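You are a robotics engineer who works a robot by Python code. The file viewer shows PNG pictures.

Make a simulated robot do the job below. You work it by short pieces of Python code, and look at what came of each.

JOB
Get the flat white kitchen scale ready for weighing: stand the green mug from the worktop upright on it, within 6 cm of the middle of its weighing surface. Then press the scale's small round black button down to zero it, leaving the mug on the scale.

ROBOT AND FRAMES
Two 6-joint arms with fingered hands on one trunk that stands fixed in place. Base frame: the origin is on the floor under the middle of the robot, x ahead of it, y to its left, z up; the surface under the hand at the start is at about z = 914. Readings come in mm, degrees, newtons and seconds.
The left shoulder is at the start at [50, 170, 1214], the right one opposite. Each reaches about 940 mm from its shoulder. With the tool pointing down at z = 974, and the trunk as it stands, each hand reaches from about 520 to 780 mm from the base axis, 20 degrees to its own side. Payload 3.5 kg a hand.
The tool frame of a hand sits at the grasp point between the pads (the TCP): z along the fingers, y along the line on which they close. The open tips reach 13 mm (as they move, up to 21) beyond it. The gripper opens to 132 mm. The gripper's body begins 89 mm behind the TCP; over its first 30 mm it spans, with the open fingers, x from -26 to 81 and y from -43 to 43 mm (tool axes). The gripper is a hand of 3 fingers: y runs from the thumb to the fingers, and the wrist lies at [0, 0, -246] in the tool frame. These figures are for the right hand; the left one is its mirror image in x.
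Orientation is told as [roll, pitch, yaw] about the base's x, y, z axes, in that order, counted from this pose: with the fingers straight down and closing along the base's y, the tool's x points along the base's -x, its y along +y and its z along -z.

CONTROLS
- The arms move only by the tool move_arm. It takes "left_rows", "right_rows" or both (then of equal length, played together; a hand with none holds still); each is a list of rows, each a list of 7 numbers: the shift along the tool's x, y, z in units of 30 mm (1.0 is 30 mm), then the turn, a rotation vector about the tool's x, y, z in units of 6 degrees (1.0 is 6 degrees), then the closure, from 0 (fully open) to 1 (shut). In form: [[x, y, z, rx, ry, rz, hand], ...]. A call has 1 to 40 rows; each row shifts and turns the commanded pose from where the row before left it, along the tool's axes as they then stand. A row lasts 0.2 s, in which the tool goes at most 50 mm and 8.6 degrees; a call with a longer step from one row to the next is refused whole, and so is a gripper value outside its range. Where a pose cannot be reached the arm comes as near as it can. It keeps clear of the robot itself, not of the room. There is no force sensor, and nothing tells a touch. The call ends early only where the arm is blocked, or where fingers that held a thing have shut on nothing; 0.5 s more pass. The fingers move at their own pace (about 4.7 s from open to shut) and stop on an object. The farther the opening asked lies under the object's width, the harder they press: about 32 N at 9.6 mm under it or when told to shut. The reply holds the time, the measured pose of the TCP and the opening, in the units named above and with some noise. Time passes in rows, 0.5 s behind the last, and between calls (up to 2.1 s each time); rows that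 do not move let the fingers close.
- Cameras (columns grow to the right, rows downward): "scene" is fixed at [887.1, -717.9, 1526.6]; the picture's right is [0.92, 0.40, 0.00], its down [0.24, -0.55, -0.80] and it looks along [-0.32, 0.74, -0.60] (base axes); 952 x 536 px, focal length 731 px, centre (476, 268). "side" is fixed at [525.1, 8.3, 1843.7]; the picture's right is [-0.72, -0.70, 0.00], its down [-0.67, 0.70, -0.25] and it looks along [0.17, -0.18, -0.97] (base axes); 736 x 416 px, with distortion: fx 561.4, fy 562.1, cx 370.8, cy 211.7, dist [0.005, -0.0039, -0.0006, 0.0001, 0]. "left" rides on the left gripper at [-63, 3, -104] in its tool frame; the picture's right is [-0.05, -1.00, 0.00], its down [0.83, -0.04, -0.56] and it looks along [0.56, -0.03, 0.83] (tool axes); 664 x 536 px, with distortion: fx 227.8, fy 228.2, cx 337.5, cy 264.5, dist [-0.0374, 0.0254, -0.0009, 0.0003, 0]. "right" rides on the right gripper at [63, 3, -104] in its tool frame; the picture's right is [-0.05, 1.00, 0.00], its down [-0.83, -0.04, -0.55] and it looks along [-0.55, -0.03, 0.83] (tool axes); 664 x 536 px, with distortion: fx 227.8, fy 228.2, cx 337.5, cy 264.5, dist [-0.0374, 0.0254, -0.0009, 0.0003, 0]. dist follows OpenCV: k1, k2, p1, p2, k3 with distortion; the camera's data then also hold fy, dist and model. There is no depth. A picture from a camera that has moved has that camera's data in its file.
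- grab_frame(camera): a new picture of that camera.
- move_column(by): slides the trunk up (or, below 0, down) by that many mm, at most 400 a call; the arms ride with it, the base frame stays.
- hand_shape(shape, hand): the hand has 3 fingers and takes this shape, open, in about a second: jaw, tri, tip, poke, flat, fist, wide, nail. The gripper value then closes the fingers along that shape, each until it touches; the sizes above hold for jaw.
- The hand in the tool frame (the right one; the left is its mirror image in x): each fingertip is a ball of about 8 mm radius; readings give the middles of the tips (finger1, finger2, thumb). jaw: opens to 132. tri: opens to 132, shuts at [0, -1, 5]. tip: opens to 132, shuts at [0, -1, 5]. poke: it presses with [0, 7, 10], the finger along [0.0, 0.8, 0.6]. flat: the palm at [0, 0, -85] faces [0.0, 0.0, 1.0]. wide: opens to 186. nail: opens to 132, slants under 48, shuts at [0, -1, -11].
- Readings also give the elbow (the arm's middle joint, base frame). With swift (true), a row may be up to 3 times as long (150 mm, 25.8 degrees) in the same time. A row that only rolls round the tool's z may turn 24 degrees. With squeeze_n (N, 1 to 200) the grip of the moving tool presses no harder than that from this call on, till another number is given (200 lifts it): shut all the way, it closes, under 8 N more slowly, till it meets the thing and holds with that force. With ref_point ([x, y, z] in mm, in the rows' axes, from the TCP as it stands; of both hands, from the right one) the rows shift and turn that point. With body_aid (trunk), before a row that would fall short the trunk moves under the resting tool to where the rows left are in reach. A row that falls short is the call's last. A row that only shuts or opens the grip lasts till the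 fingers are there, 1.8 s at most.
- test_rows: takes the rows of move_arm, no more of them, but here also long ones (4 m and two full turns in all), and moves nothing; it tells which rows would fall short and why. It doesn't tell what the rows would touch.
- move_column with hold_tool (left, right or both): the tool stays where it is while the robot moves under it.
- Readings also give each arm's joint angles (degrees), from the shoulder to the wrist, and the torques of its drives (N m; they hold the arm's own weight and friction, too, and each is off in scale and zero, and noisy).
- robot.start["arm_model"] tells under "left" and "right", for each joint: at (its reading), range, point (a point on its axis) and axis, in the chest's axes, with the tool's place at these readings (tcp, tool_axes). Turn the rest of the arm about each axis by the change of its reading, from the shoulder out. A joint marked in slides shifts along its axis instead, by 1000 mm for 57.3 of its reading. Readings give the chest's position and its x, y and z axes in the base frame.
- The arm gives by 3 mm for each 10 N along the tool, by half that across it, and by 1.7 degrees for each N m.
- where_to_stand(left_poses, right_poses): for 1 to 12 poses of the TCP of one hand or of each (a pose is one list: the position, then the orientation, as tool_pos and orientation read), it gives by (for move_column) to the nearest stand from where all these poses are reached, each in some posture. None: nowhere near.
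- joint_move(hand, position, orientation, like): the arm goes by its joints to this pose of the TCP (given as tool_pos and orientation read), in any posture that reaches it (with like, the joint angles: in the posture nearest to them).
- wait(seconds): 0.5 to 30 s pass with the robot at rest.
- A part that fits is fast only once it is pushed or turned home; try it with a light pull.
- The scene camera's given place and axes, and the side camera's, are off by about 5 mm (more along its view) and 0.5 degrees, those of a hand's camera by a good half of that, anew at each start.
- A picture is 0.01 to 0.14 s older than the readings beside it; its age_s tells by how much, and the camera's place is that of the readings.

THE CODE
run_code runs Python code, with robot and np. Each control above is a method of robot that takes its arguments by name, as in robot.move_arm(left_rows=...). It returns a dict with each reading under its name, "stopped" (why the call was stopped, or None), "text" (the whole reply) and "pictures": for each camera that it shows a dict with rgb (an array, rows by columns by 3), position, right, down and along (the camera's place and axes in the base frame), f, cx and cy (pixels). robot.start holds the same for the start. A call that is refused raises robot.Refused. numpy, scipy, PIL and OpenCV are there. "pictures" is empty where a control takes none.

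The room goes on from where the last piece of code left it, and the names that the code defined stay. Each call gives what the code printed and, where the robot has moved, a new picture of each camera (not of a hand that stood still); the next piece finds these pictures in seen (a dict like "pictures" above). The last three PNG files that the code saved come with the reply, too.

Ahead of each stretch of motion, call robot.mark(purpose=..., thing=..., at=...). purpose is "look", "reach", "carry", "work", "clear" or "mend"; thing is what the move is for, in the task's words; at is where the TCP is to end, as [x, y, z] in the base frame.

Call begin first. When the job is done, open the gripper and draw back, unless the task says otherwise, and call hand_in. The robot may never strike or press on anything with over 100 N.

Request:
begin()

```text
The code runs in /workdir/runs/start0.
time: 0.0
left_tool_pos: [503.5, 101.0, 1179.8]
left_orientation: [0.0, 0.1, 0.0]
left_finger_gap: 131.9
left_shape: jaw
left_fingertips: [[-11.9, 74.5, 5.3], [12.5, 74.2, 5.5], [-0.2, -75.1, 4.6]]
left_joint angles: [-8.5, 114.9, 0.0, 4.8, 0.0, -114.9, 98.5]
left_joint torques: [-1.35, 15.52, 1.52, 5.59, 0.02, -0.08, 0.07]
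left_elbow: [412.4, 113.4, 1383.0]
right_tool_pos: [520.0, -365.7, 1166.5]
right_orientation: [0.0, -0.1, 0.0]
right_finger_gap: 131.9
right_shape: jaw
right_fingertips: [[12.0, 74.0, 5.0], [-12.2, 74.0, 6.1], [-0.1, -74.8, 3.4]]
right_joint angles: [22.6, 111.6, 0.0, 7.1, 0.0, -111.6, -112.6]
right_joint torques: [0.41, 11.11, -1.43, 9.4, 0.07, 0.1, -0.01]
right_elbow: [432.1, -327.6, 1376.9]
trunk travel left (down, up): [-699.0, 11.0]
chest position: [1.0, -0.1, 1213.7]
chest axes: [[1.0, 0.0, -0.0008], [0.0, 1.0, 0.0003], [0.0008, -0.0003, 1.0]]
at 0 s; pictures: scene, right, left, side
```

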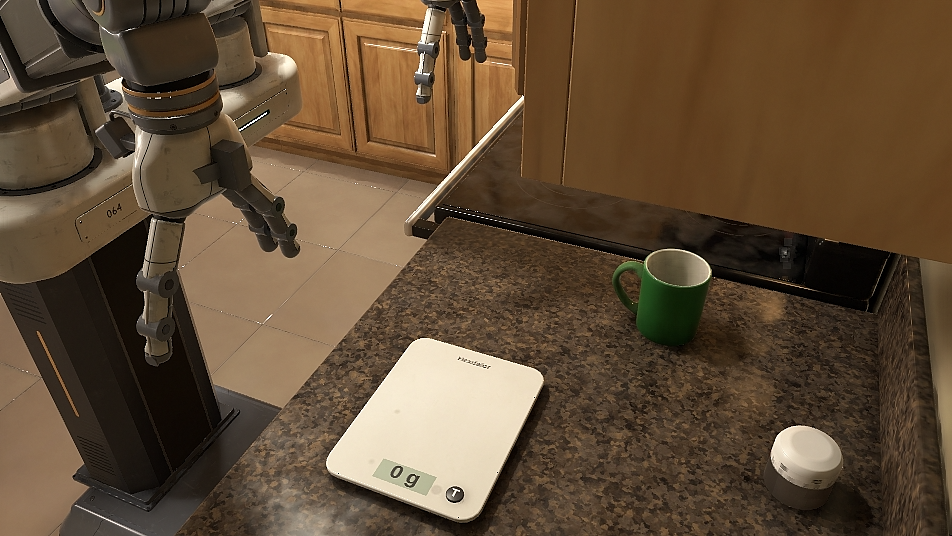

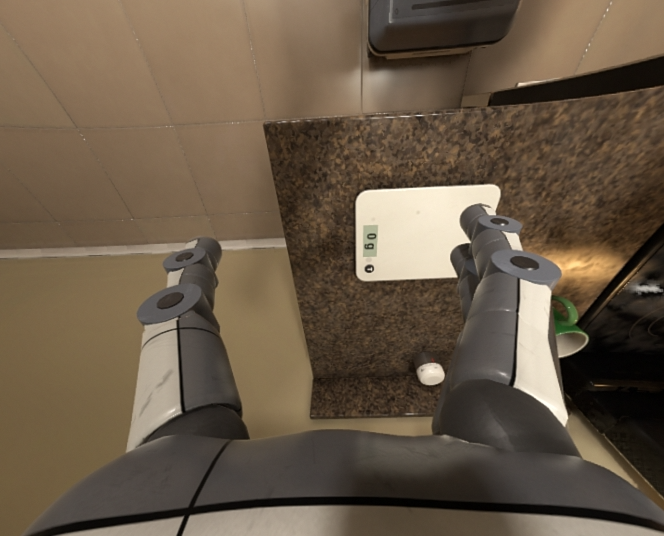

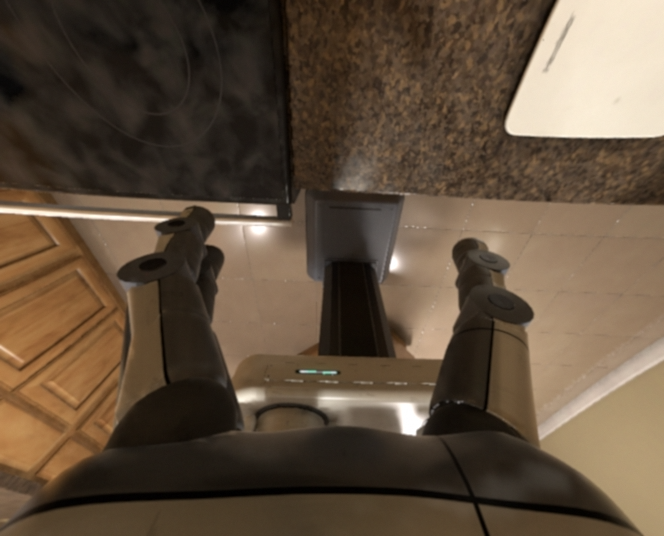

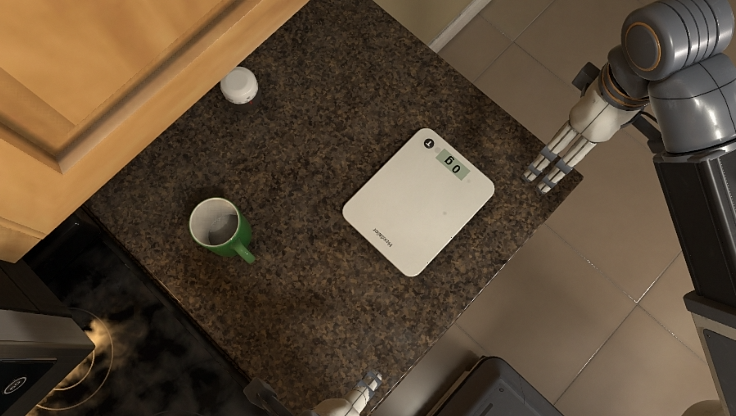

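```python
import numpy as np, cv2
from PIL import Image
S=robot.start
print(S.keys())
P=S['pictures']
for k,v in P.items():
    print(k,{a:b for a,b in v.items() if a!='rgb'})
print(S['arm_model'])
def crop(p,box,s,name):
    im=Image.fromarray(p['rgb']).crop(box); im=im.resize((im.width*s,im.height*s),Image.BICUBIC); im.save(name)
crop(P['scene'],(590,230,740,360),7,'a.png')
crop(P['side'],(170,180,280,280),9,'b.png')
crop(P['scene'],(310,320,570,536),4,'c.png')
```

```text
dict_keys(['stopped', 'text', 'time', 'left_tool_pos', 'left_orientation', 'left_finger_gap', 'left_shape', 'left_fingertips', 'left_joint angles', 'left_joint torques', 'left_elbow', 'right_tool_pos', 'right_orientation', 'right_finger_gap', 'right_shape', 'right_fingertips', 'right_joint angles', 'right_joint torques', 'right_elbow', 'trunk travel left (down, up)', 'chest position', 'chest axes', 'pictures', 'arm_model'])
scene {'position': array([ 887.1, -717.9, 1526.6]), 'right': array([0.9174, 0.3979, 0.    ]), 'down': array([ 0.2378, -0.5484, -0.8017]), 'along': array([-0.319 ,  0.7355, -0.5977]), 'f': 730.9, 'cx': 476.0, 'cy': 268.0, 'age_s': 0.107}
right {'position': array([ 454.2, -360.3, 1271.5]), 'right': array([ 0.0522,  0.9986, -0.0014]), 'down': array([ 0.8307, -0.0426,  0.555 ]), 'along': array([ 0.5542, -0.0302, -0.8318]), 'f': 227.8, 'cx': 337.5, 'cy': 264.5, 'fy': 228.2, 'dist': array([-0.0374,  0.0254, -0.0009,  0.0003,  0.    ]), 'model': 'radial', 'age_s': 0.094}
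left {'position': array([ 565.3,  105.1, 1283.4]), 'right': array([ 5.230e-02, -9.986e-01, -5.000e-04]), 'down': array([-0.8303, -0.0437,  0.5556]), 'along': array([-0.5549, -0.0286, -0.8314]), 'f': 227.8, 'cx': 337.5, 'cy': 264.5, 'fy': 228.2, 'dist': array([-0.0374,  0.0254, -0.0009,  0.0003,  0.    ]), 'model': 'radial', 'age_s': 0.104}
side {'position': array([ 525.1,    8.3, 1843.7]), 'right': array([-0.7182, -0.6958,  0.    ]), 'down': array([-0.6745,  0.6962, -0.2455]), 'along': array([ 0.1708, -0.1763, -0.9694]), 'f': 561.4, 'cx': 370.8, 'cy': 211.7, 'fy': 562.1, 'dist': array([ 0.005 , -0.0039, -0.0006,  0.0001,  0.    ]), 'model': 'radial', 'age_s': 0.085}
{'left': {'at': [-8.5, 114.89, 0.0, 4.84, 0.03, -114.88, 98.55], 'range': [[-107.0, 107.0], [38.0, 138.0], [0.0, 0.0], [0.0, 16.0], [-164.0, 164.0], [-115.0, 115.0], [-172.0, 172.0]], 'point': [[49.1, 170.4, -129.3], [49.0, 170.4, 0.7], [318.0, 130.2, 127.2], [411.7, 116.2, 171.3], [411.7, 116.2, 171.3], [501.3, 102.8, 213.5], [501.4, 102.8, 148.5]], 'axis': [[-0.0008, 0.0003, 1.0], [-0.1478, -0.989, 0.0002], [0.0, 0.0, 0.0], [0.8968, -0.134, 0.4217], [-0.8968, 0.134, -0.4217], [-0.1481, -0.989, 0.0007], [-0.0009, 0.0009, 1.0]], 'slides': [False, False, False, True, False, False, False], 'tcp': [501.6, 102.6, -32.9], 'tool_axes': [[-1.0, -0.0005, -0.0009], [-0.0005, 1.0, -0.0009], [0.0009, -0.0009, -1.0]]}, 'right': {'at': [22.6, 111.57, 0.0, 7.13, 0.0, -111.55, -112.59], 'range': [[-107.0, 107.0], [38.0, 138.0], [0.0, 0.0], [0.0, 16.0], [-164.0, 164.0], [-115.0, 115.0], [-172.0, 172.0]], 'point': [[49.1, -169.6, -129.2], [49.0, -169.6, 0.8], [306.5, -276.8, 111.4], [430.4, -328.4, 164.6], [430.4, -328.4, 164.6], [516.2, -364.1, 201.4], [516.3, -364.1, 136.4]], 'axis': [[0.0008, -0.0003, -1.0], [-0.3843, -0.9232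, 0.0], [0.0, 0.0, 0.0], [0.8583, -0.3573, 0.3684], [0.8583, -0.3573, 0.3684], [-0.3843, -0.9232, -0.0001], [0.001, -0.0004, -1.0]], 'slides': [False, False, False, True, False, False, False], 'tcp': [516.5, -364.2, -45.0], 'tool_axes': [[-1.0, 0.0001, -0.001], [0.0001, 1.0, -0.0004], [0.001, -0.0004, -1.0]]}}
at 0 s; pictures: a.png, b.png, c.png
```

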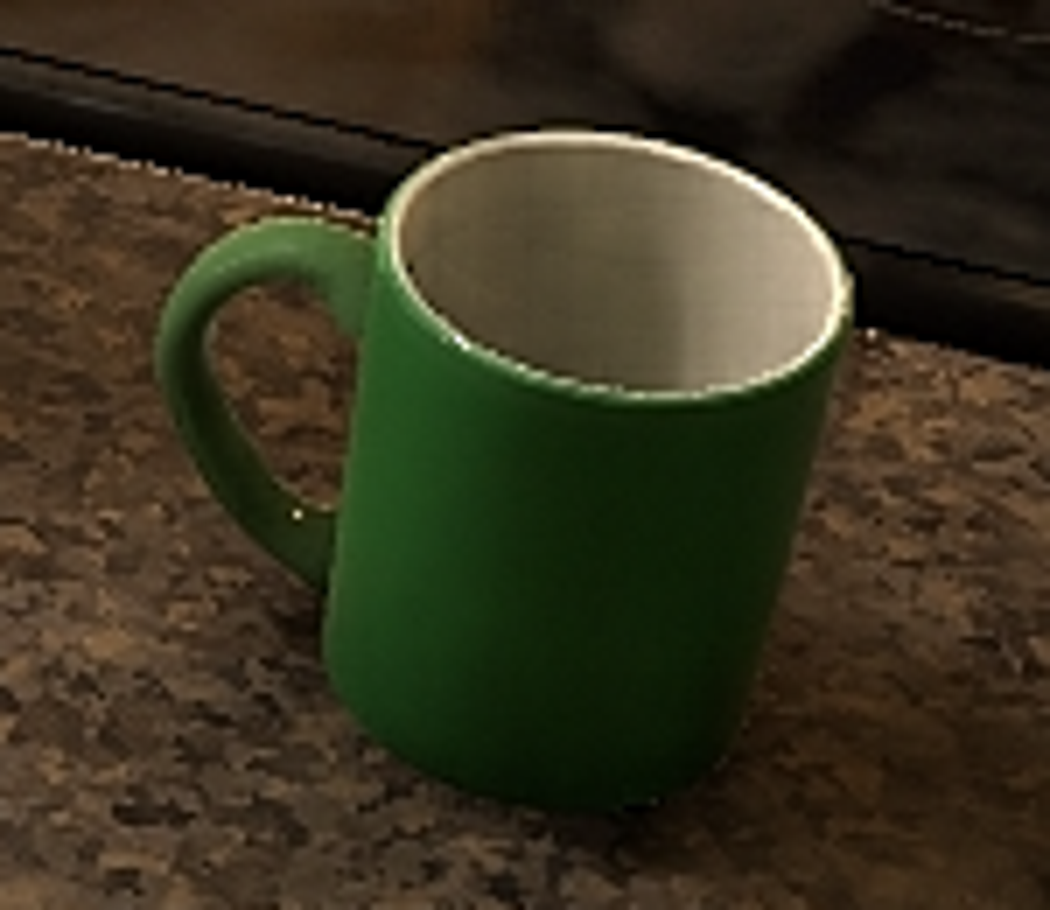

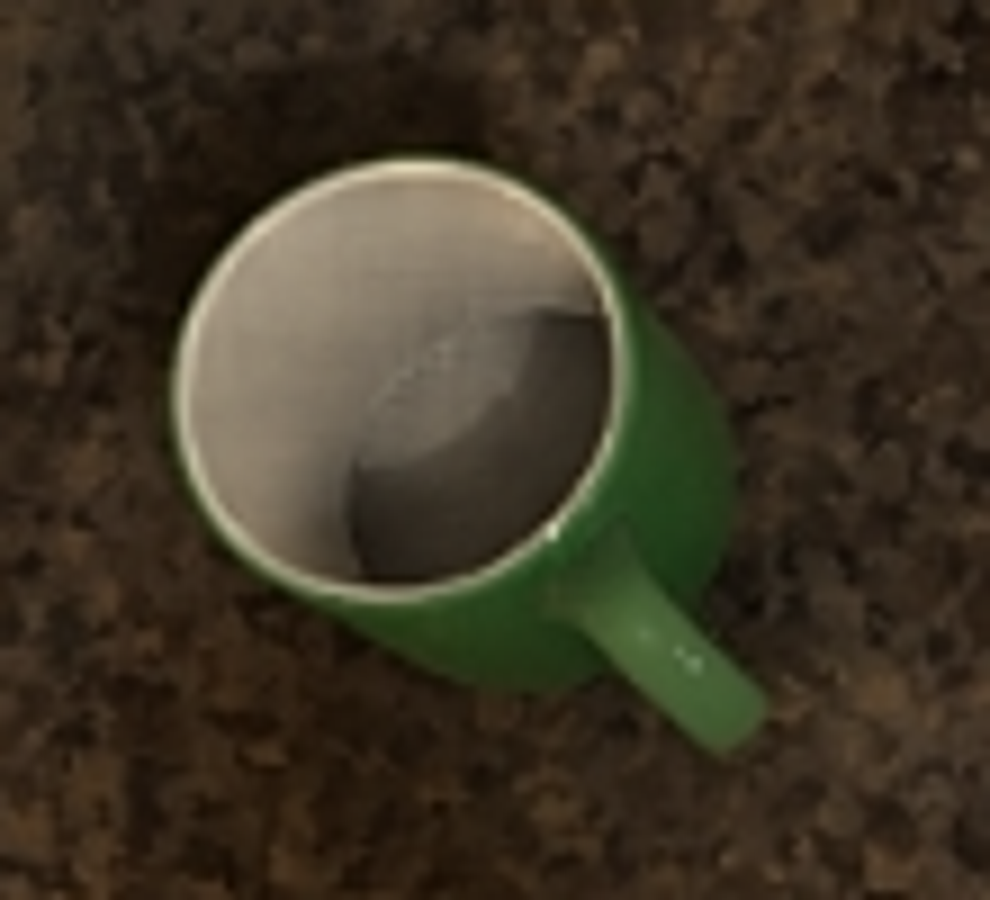

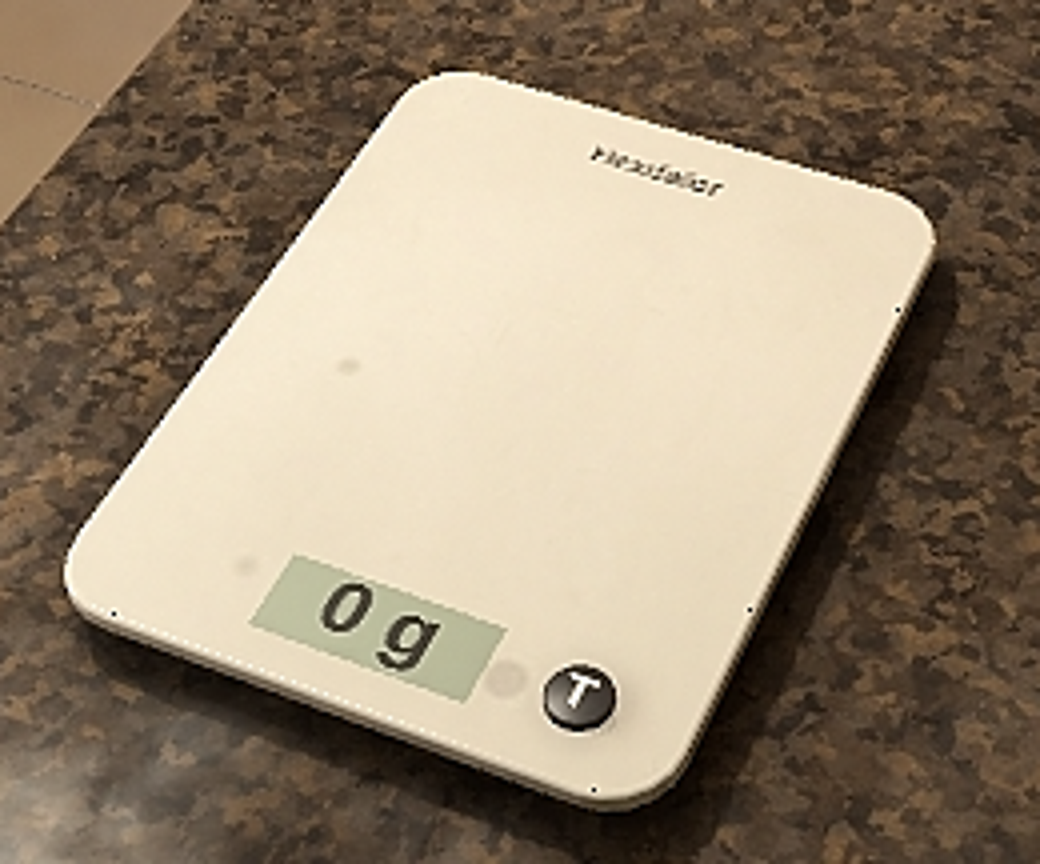

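```python
def ray(p,u,v):
    fx=p['f'];fy=p.get('fy',fx)
    K=np.array([[fx,0,p['cx']],[0,fy,p['cy']],[0,0,1.]])
    d=np.array(p.get('dist',np.zeros(5)),float)
    x,y=cv2.undistortPoints(np.array([[[u,v]]],float),K,d)[0,0]
    r=np.array(p['right'])*x+np.array(p['down'])*y+np.array(p['along'])
    return np.array(p['position'],float),r/np.linalg.norm(r)
def onz(p,u,v,z):
    o,r=ray(p,u,v); return o+r*(z-o[2])/r[2]
def tri(*obs):
    A=np.zeros((3,3));b=np.zeros(3);rs=[]
    for p,u,v in obs:
        o,r=ray(p,u,v);M=np.eye(3)-np.outer(r,r);A+=M;b+=M@o;rs.append((o,M))
    X=np.linalg.solve(A,b)
    return X.round(1),[round(np.linalg.norm(M@(X-o)),1) for o,M in rs]
def proj(p,X):
    X=np.atleast_2d(np.array(X,float))-np.array(p['position'])
    c=np.stack([X@np.array(p['right']),X@np.array(p['down']),X@np.array(p['along'])],1)
    fx=p['f'];fy=p.get('fy',fx)
    K=np.array([[fx,0,p['cx']],[0,fy,p['cy']],[0,0,1.]])
    d=np.array(p.get('dist',np.zeros(5)),float)
    return cv2.projectPoints(c,np.zeros(3),np.zeros(3),K,d)[0][:,0]
sc,sd,rt,lf=P['scene'],P['side'],P['right'],P['left']
print('rim',tri((sc,590+617/7,230+263/7),(sd,170+402/9,180+380/9)))
print('button',tri((sc,455,493.5),(sd,429,143.5),(rt,369.5,268.5)))
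print('button',tri((sc,455,493.5),(sd,429,143.5)))
print('spot',tri((sc,397,411.5),(sd,445,213),(rt,418,212.5)))
print('timer',tri((sc,807,447),(sd,238,84),(rt,431,376)))
crop(sd,(330,115,510,290),6,'a.png')
crop(rt,(340,170,520,300),6,'b.png')
crop(sd,(0,0,368,416),3,'c.png')
```

```text
rim (array([832.2,  33.4, 998.1]), [np.float64(3.5), np.float64(3.5)])
button (array([ 696.4, -317.6,  924.1]), [np.float64(5.4), np.float64(3.1), np.float64(3.6)])
button (array([ 696.2, -319.7,  922.8]), [np.float64(3.9), np.float64(3.9)])
spot (array([ 592.4, -244.4,  923.2]), [np.float64(5.9), np.float64(3.2), np.float64(5.1)])
timer (array([1000.4, -157.9,  960.8]), [np.float64(3.5), np.float64(2.7), np.float64(2.0)])
at 0 s; pictures: a.png, b.png, c.png
```

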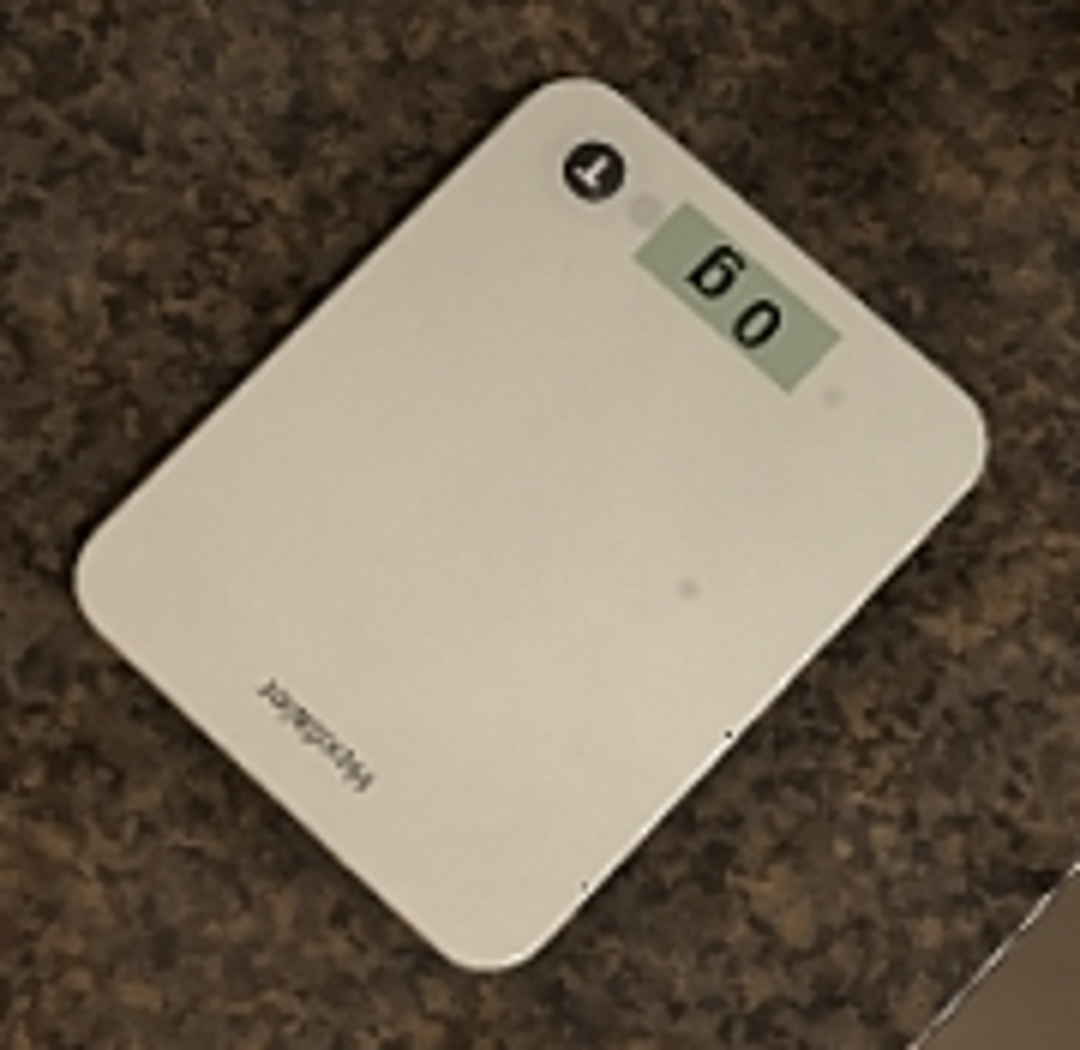

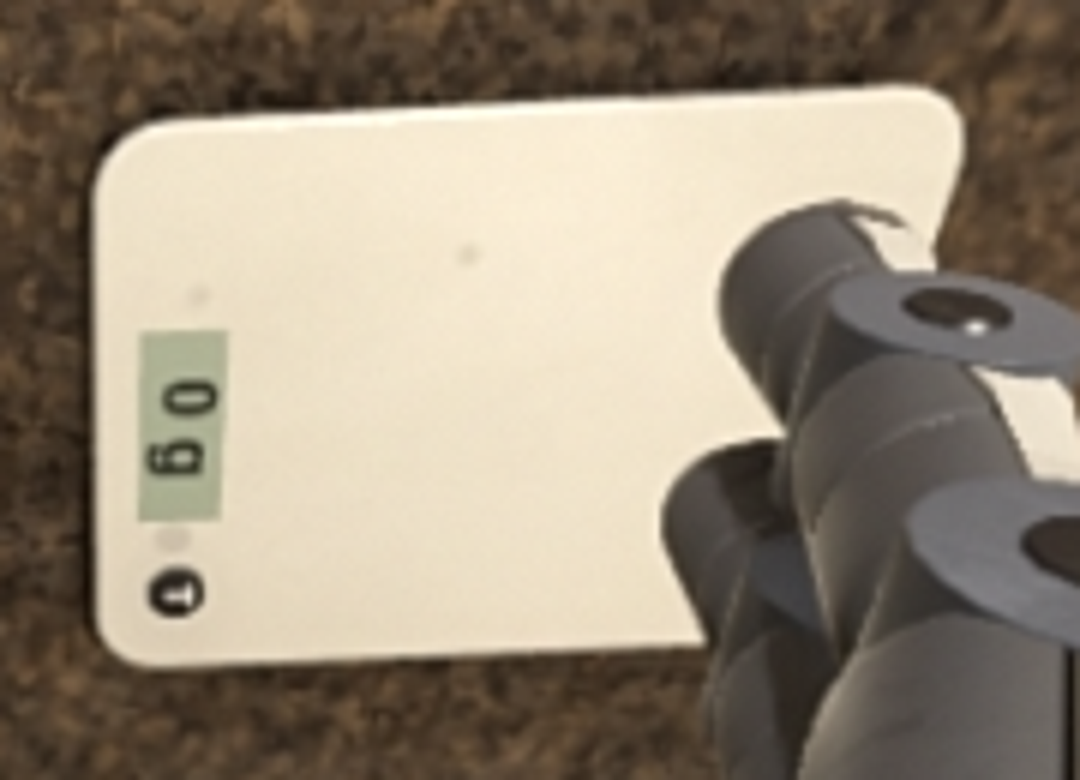

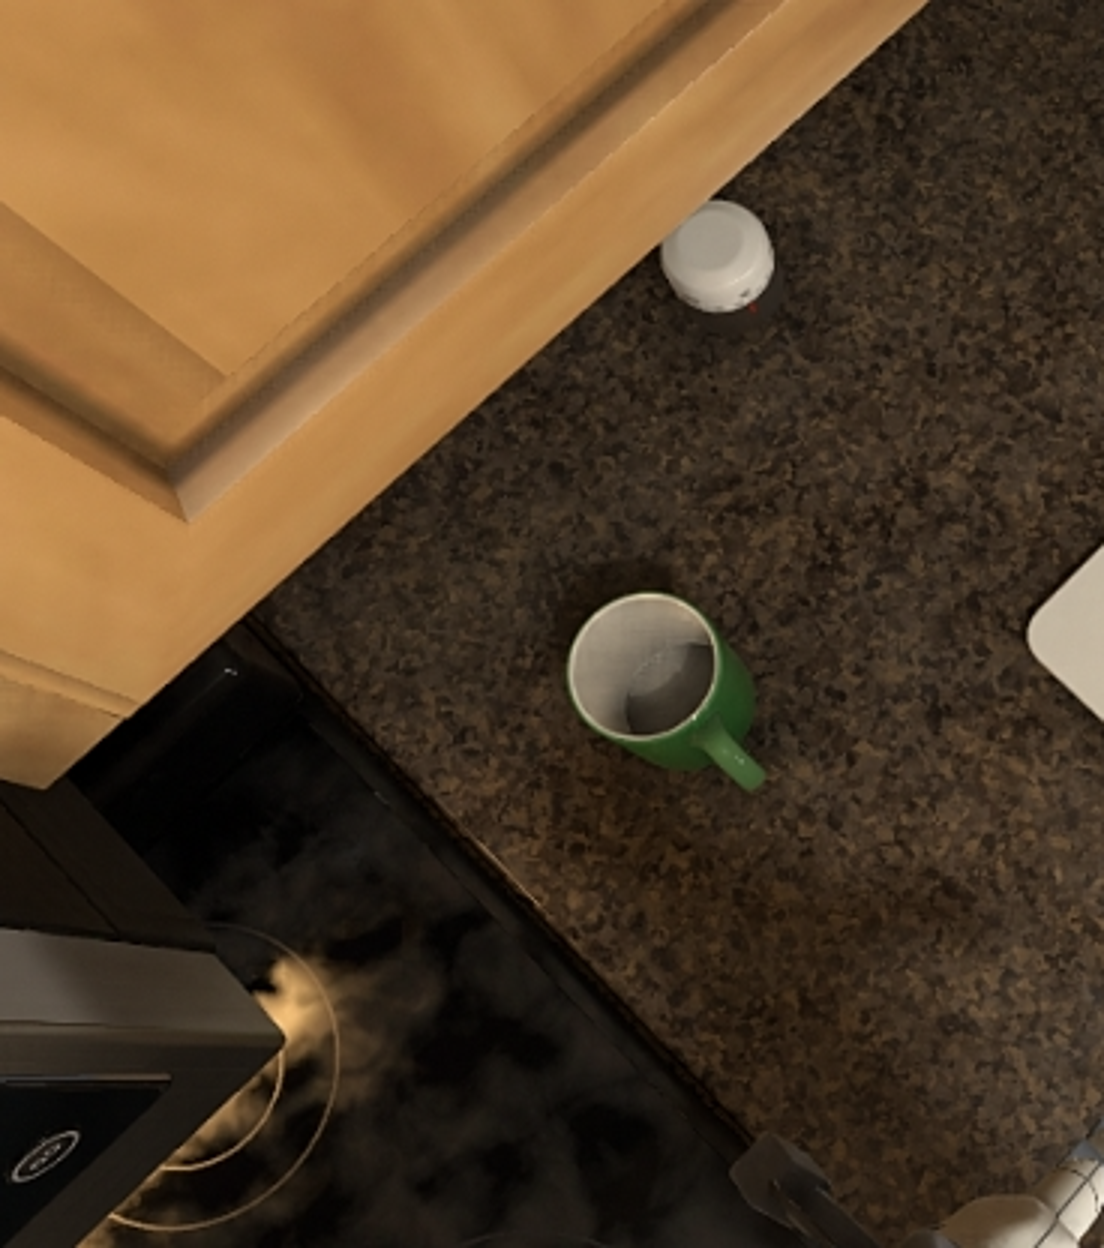

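```python
o,r1=ray(sd,310,0);_,r2=ray(sd,16,263);_,r3=ray(sd,42,239)
n=np.cross(r1,r3);n/=np.linalg.norm(n);print(n)
for uv in [(521,178),(517,95),(513,65)]:
    o2,r=ray(sc,*uv);t=(o-o2)@n/(r@n);print(uv,o2+t*r)
for z in (1330,1350,1372,1400):
    print(z,onz(sd,310,0,z).round(),onz(sd,42,239,z).round(),onz(sd,16,263,z).round(),'micro',onz(sd,95,347,z).round(),onz(sd,70,317,z).round(),'scene',onz(sc,521,178,z).round(),onz(sc,951,262,z).round())
# counter edges
for uv in [(178,535),(447,218),(876,314)]: print('sc',onz(sc,*uv,914).round())
for uv in [(582,177),(372,413),(376,2)]: print('sd',onz(sd,*uv,914).round())
for uv in [(263,122),(660,88),(313,378)]: print('rt',onz(rt,*uv,914).round())
for uv in [(300,190),(660,204),(288,2)]: print('lf',onz(lf,*uv,914).round())
crop(sc,(400,0,700,260),4,'a.png')
crop(rt,(500,260,664,420),6,'b.png')
```

```text
[0.86866973 0.00489078 0.49536751]
(521, 178) [ 796.71461208 -461.5723668  1372.03937666]
(517, 95) [ 783.11521617 -432.87082176 1395.60372103]
(513, 65) [ 777.55464752 -424.15906648 1405.26864713]
1330 [ 819. -204. 1330.] [ 817.  147. 1330.] [ 816.  177. 1330.] micro [ 705.  175. 1330.] [ 742.  174. 1330.] scene [ 772. -392. 1330.] [ 979. -386. 1330.]
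1350 [ 808. -196. 1350.] [ 806.  141. 1350.] [ 805.  171. 1350.] micro [ 698.  168. 1350.] [ 734.  167. 1350.] scene [ 784. -425. 1350.] [ 969. -420. 1350.]
1372 [ 795. -187. 1372.] [ 793.  136. 1372.] [ 793.  164. 1372.] micro [ 691.  161. 1372.] [ 724.  160. 1372.] scene [ 797. -462. 1372.] [ 959. -457. 1372.]
1400 [ 779. -175. 1400.] [ 777.  128. 1400.] [ 777.  154. 1400.] micro [ 681.  152. 1400.] [ 713.  151. 1400.] scene [ 813. -508. 1400.] [ 946. -504. 1400.]
sc [ 470. -461.  914.]
sc [468. 137. 914.]
sc [1074.  150.  914.]
sd [ 469. -460.  914.]
sd [462.  71. 914.]
sd [ 965. -460.  914.]
rt [ 458. -461.  914.]
rt [459.  27. 914.]
rt [1079. -464.  914.]
lf [459. 160. 914.]
lf [ 463. -423.  914.]
lf [663. 165. 914.]
at 0 s; pictures: a.png, b.png
```

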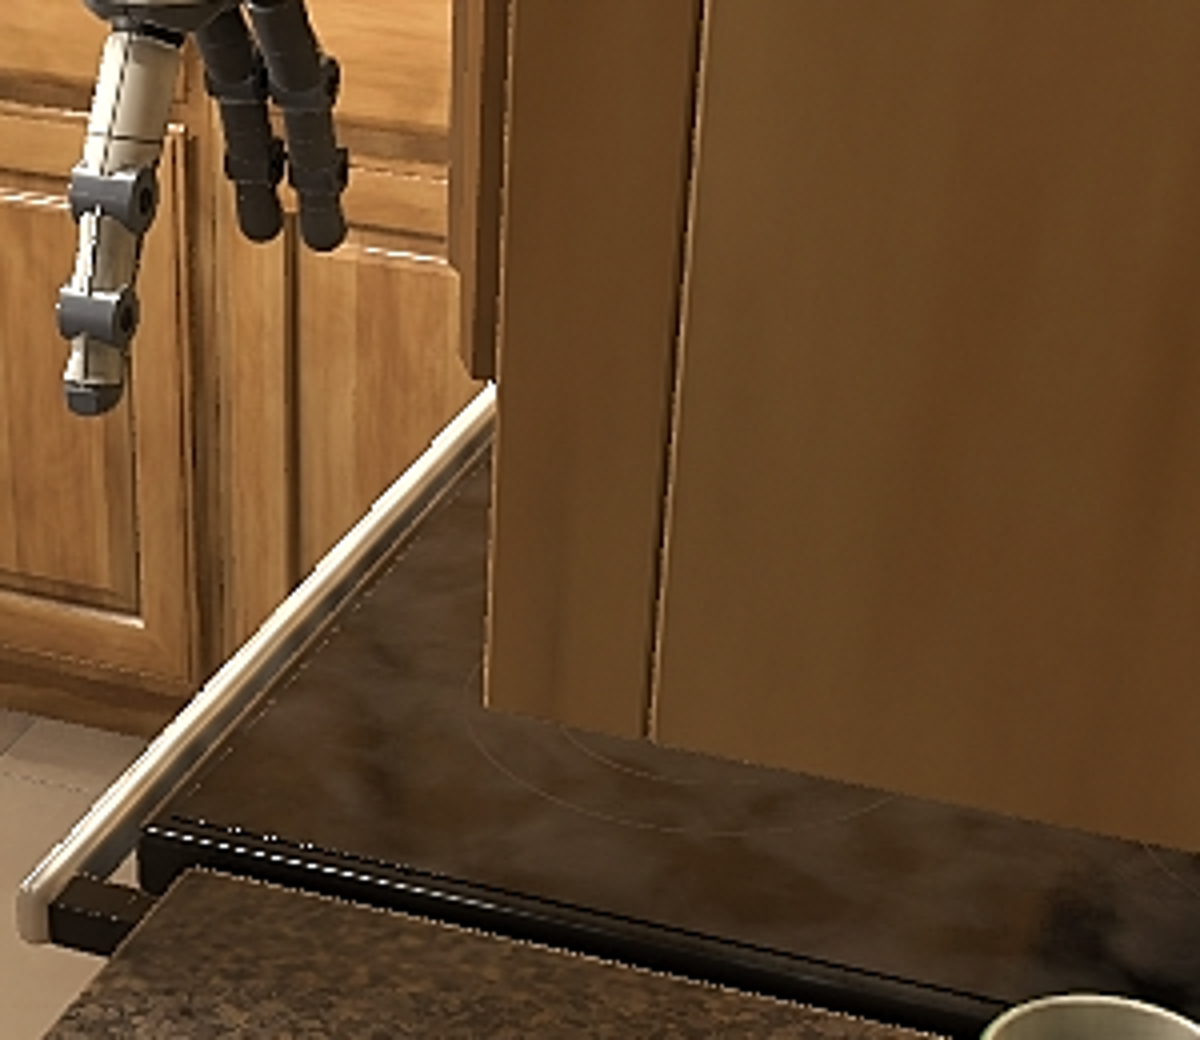

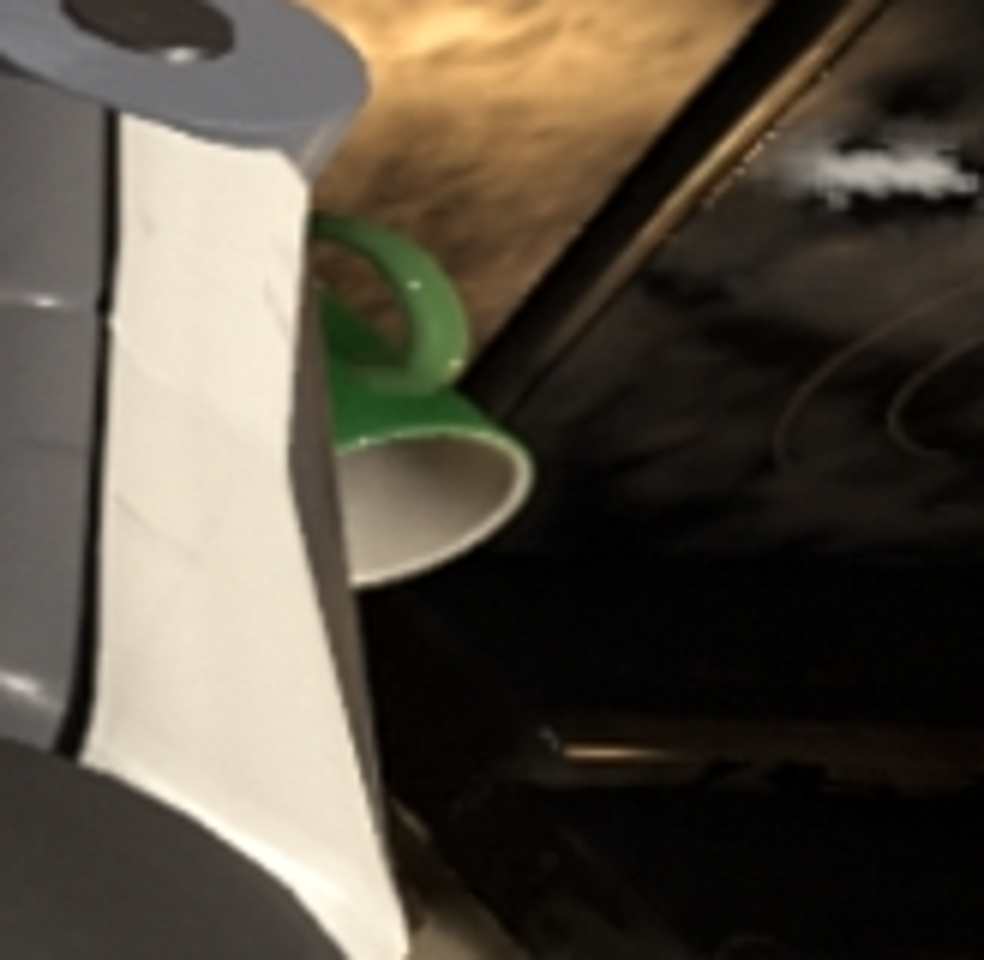

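```python
def ortho(p,z,x0=440,x1=1080,y0=-480,y1=180,s=1.0):
    xs=np.arange(x1,x0,-s);ys=np.arange(y1,y0,-s)
    Y,X=np.meshgrid(ys,xs)
    W=np.stack([X.ravel(),Y.ravel(),np.full(X.size,z)],1)
    uv=proj(p,W).reshape(X.shape+(2,)).astype(np.float32)
    return cv2.remap(p['rgb'],uv[...,0],uv[...,1],cv2.INTER_CUBIC)
O={k:ortho(P[k],914) for k in P}
Image.fromarray(np.vstack([np.hstack([O['scene'],O['side']]),np.hstack([O['right'],O['left']])])).save('a.png')
```

```text
at 0 s; pictures: a.png
```

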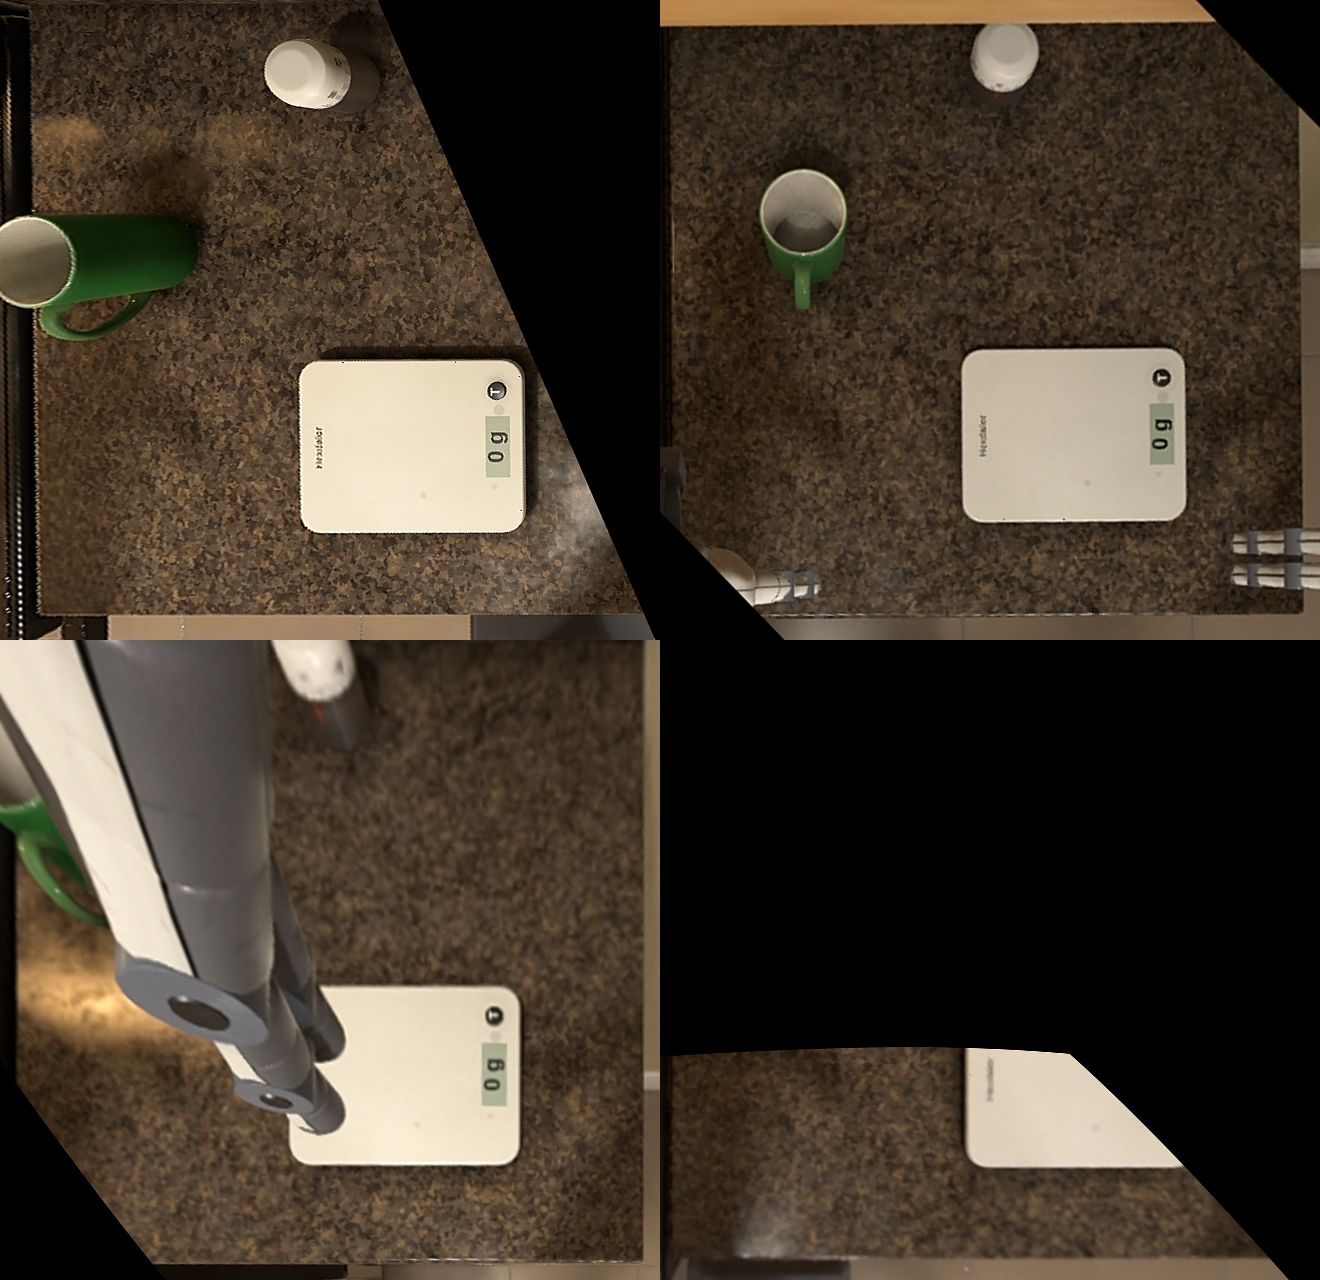

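```python
from scipy.spatial.transform import Rotation as Rot
from scipy.optimize import least_squares
def hp(im):
    g=np.log(cv2.cvtColor(im,cv2.COLOR_RGB2GRAY).astype(np.float32)+8)
    return cv2.GaussianBlur(g,(0,0),1.5)-cv2.GaussianBlur(g,(0,0),7)
def bad(x,y,m=30):
    return (540-m<x<740+m and -355-m<y<-115+m) or (765-m<x<915+m and -15-m<y<85+m) or (x>965-m and -200-m<y<-125+m)
def match(Oref,Oim,thr=0.6,h=22,r=30):
    A=hp(Oref);B=hp(Oim);out={}
    for i in range(60,590,30):
        for j in range(55,610,30):
            x=1080-i;y=180-j
            if bad(x,y,h+2): continue
            t=A[i-h:i+h+1,j-h:j+h+1];i0=max(i-h-r,0);j0=max(j-h-r,0)
            w=B[i0:i+h+r+1,j0:j+h+r+1]
            c=cv2.matchTemplate(w,t,cv2.TM_CCOEFF_NORMED)
            a,b=np.unravel_index(c.argmax(),c.shape)
            if c.max()<thr or a in(0,c.shape[0]-1) or b in (0,c.shape[1]-1): continue
            da=.5*(c[a-1,b]-c[a+1,b])/(c[a-1,b]-2*c[a,b]+c[a+1,b]);db=.5*(c[a,b-1]-c[a,b+1])/(c[a,b-1]-2*c[a,b]+c[a,b+1])
            out[(x,y)]=(1080-(i0+a+h+da),180-(j0+b+h+db))
    return out
M={k:match(O['side'],O[k]) for k in ['scene','right','left']}
for k in M:
    d=np.array([np.subtract(v,q) for q,v in M[k].items()]);print(k,len(d),d.mean(0),d.std(0))
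def adj(p,e):
    q=dict(p);R=Rot.from_rotvec(np.radians(e[3:6])).as_matrix()
    q['position']=np.array(p['position'])+e[:3]
    for a in('right','down','along'): q[a]=R@np.array(p[a])
    return q
def onzs(p,uv,z):
    fx=p['f'];fy=p.get('fy',fx)
    K=np.array([[fx,0,p['cx']],[0,fy,p['cy']],[0,0,1.]])
    xy=cv2.undistortPoints(np.array(uv,float).reshape(-1,1,2),K,np.array(p.get('dist',np.zeros(5)),float))[:,0]
    r=xy[:,:1]*p['right']+xy[:,1:]*p['down']+p['along']
    return p['position']+r*((z-p['position'][2])/r[:,2])[:,None]
UV={k:(proj(sd,[(*q,914) for q in M[k]]),proj(P[k],[(*v,914) for v in M[k].values()])) for k in M}
names=['scene','side','right','left']
def res(e):
    C={k:adj(P[k],e[6*i:6*i+6]) for i,k in enumerate(names)};z=e[24]+914;r=[]
    for k in UV:
        d=(onzs(C['side'],UV[k][0],z)-onzs(C[k],UV[k][1],z))[:,:2].ravel()/0.6
        r.append(np.sign(d)*np.sqrt(2*(np.sqrt(1+d*d)-1)))
    for i,k in enumerate(names):
        s=1 if i<2 else .6
        r.append(e[6*i:6*i+3]/(4*s));r.append(e[6*i+3:6*i+6]/(.35*s))
    r.append([e[24]/2])
    return np.concatenate(r)
f=least_squares(res,np.zeros(25));E=f.x
print(E[:24].reshape(4,6).round(2),E[24],np.std(f.fun))
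C={k:adj(P[k],E[6*i:6*i+6]) for i,k in enumerate(names)}
sc,sd,rt,lf=[C[k] for k in names]
print('rim',tri((sc,590+617/7-.5,230+263/7-.5),(sd,170+402/9-.5,180+380/9-.5)))
print('button',tri((sc,310+581/4-.5,320+694/4-.5),(sd,330+594/6-.5,115+171/6-.5),(rt,340+177/6-.5,170+593/6-.5)))
print('spot',tri((sc,310+348/4-.5,320+366/4-.5),(sd,330+688/6-.5,115+588/6-.5),(rt,340+468/6-.5,170+254/6-.5)))
print('spot2',tri((sc,310+507/4-.5,320+679/4-.5),(sd,330+647/6-.5,115+210/6-.5),(rt,340+173/6-.5,170+540/6-.5)))
print('spot3',tri((sc,310+245/4-.5,320+566/4-.5),(sd,330+833/6-.5,115+396/6-.5),(rt,340+198/6-.5,170+295/6-.5)))
```

```text
scene 135 [ -1.71622817 -17.77305296] [4.967891   2.52642775]
right 137 [-7.16075067 -2.79949644] [1.45035147 1.519311  ]
left 46 [-2.78224012  1.07766946] [4.2082977  6.40671552]
[[-0.65  7.39 -1.52  0.31  0.35 -0.3 ]
 [-5.62  2.   -3.77 -0.19 -0.17 -0.46]
 [ 2.4  -0.23  0.07 -0.    0.03  0.09]
 [-0.14 -3.15  1.68  0.    0.08  0.  ]] 0.10582580269926051 1.2907468302406695
rim (array([ 829.2,   30.9, 1008.6]), [np.float64(0.3), np.float64(0.3)])
button (array([ 692.9, -315.8,  933.7]), [np.float64(0.4), np.float64(0.0), np.float64(0.4)])
spot (array([ 590.8, -242.9,  932.2]), [np.float64(0.2), np.float64(0.5), np.float64(0.4)])
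spot2 (array([ 674.3, -317.8,  932.7]), [np.float64(0.1), np.float64(0.2), np.float64(0.1)])
spot3 (array([ 598.7, -312.7,  932.3]), [np.float64(0.2), np.float64(0.2), np.float64(0.3)])
at 0 s; pictures: none, as the robot has not moved
```

```python
for k in ('scene','side'):
    o=ortho(C[k],932.3,500,780,-400,-80,0.5)
    m=(o.astype(int).sum(2)>400).astype(np.uint8)
    c=max(cv2.findContours(m,cv2.RETR_EXTERNAL,cv2.CHAIN_APPROX_NONE)[0],key=cv2.contourArea)
    (u,v),(w,h),a=cv2.minAreaRect(c);print(k,780-v/2,-80-u/2,w/2,h/2,a)
ims=[]
for k in ('scene','side'):
    o=ortho(C[k],1008,729,929,-69,131,0.25).copy()
    cv2.circle(o,(400,400),160,(255,0,0),1);ims.append(o)
Image.fromarray(np.hstack(ims)).save('a.png')
R0=np.diag([-1.,1,-1])
def RM(o): return Rot.from_euler('xyz',o,degrees=True).as_matrix()@R0
def EU(R): return Rot.from_matrix(R@R0.T).as_euler('xyz',degrees=True)
def mkrows(p0,Rs,path):
    rows=[];p=np.array(p0,float);R=Rs
    for q,Q,g in path:
        d=R.T@(np.array(q)-p)/30;w=np.degrees(Rot.from_matrix(R.T@Q).as_rotvec())/6
        rows.append([*map(float,d),*map(float,w),float(g)]);p=np.array(q,float);R=Q
    return rows
for hand in('left','right'):
  for pit in (0,-30,-45,-60):
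    rows=mkrows(S[hand+'_tool_pos'],RM(S[hand+'_orientation']),[([760,31,1070],RM([0,pit,0]),0),([829,31,975],RM([0,pit,0]),0),([829,31,1030],RM([0,pit,0]),0),([638,-220,1030],RM([0,pit,-30 if hand=='left' else 0]),0),([638,-220,993],RM([0,pit,-30 if hand=='left' else 0]),0)])
    print(hand,pit,robot.test_rows(**{hand+'_rows':rows})['text'])
```

```text
scene 638.2500152587891 -231.24998474121094 168.49996948242188 218.49996948242188 90.0
side 637.2500152587891 -229.99998474121094 168.49996948242188 217.99996948242188 90.0
left 0 left hand would fall short: row 1, 2, 3, 4, 5 (row 1: joint 3 at its end (1 is at the shoulder); short by 35.0 mm and 0.0 degrees; no clear posture reaches the last pose from here; it does with the tool turned by [-7.0, -13.0, 0.0] degrees about the base axes; with body_aid the robot looks for a place from which the rows are in reach)
left fingertips at the last pose, as now bent (base frame): [[685.0, -161.0, 989.0], [664.0, -149.0, 989.0], [600.0, -284.0, 990.0]]
left -30 every row is in reach
left fingertips at the last pose, as now bent (base frame): [[686.0, -161.0, 996.0], [668.0, -151.0, 984.0], [602.0, -285.0, 990.0]]
left -45 every row is in reach
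left fingertips at the last pose, as now bent (base frame): [[685.0, -161.0, 999.0], [670.0, -152.0, 982.0], [603.0, -285.0, 991.0]]
left -60 every row is in reach
left fingertips at the last pose, as now bent (base frame): [[684.0, -160.0, 1002.0], [673.0, -154.0, 981.0], [603.0, -286.0, 992.0]]
right 0 right hand would fall short: row 1, 2, 3, 4 (row 1: joint 3 at its end (1 is at the shoulder); short by 71.0 mm and 0.0 degrees; another posture of the arm reaches the last pose; with body_aid the robot looks for a place from which the rows are in reach)
right fingertips at the last pose, as now bent (base frame): [[623.0, -145.0, 989.0], [647.0, -145.0, 989.0], [635.0, -294.0, 990.0]]
right -30 every row is in reach
right fingertips at the last pose, as now bent (base frame): [[627.0, -145.0, 984.0], [648.0, -145.0, 996.0], [637.0, -294.0, 991.0]]
right -45 right hand would fall short: row 1, 2, 3, 4, 5 (row 1: the arm would meet the other arm; short by 7.0 mm and 1.0 degrees; the last pose is in reach with the trunk moved by -150.0 mm; with body_aid the robot looks for a place from which the rows are in reach)
right fingertips at the last pose, as now bent (base frame): [[630.0, -145.0, 982.0], [647.0, -145.0, 999.0], [638.0, -294.0, 992.0]]
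right -60 right hand would fall short: row 1, 2, 3, 4, 5 (row 1: the arm would meet the other arm; short by 35.0 mm and 4.0 degrees; the last pose is in reach with the trunk moved by -300.0 mm; with body_aid the robot looks for a place from which the rows are in reach)
right fingertips at the last pose, as now bent (base frame): [[634.0, -145.0, 982.0], [646.0, -145.0, 1002.0], [639.0, -294.0, 992.0]]
at 0 s; pictures: scene, side, a.png
```

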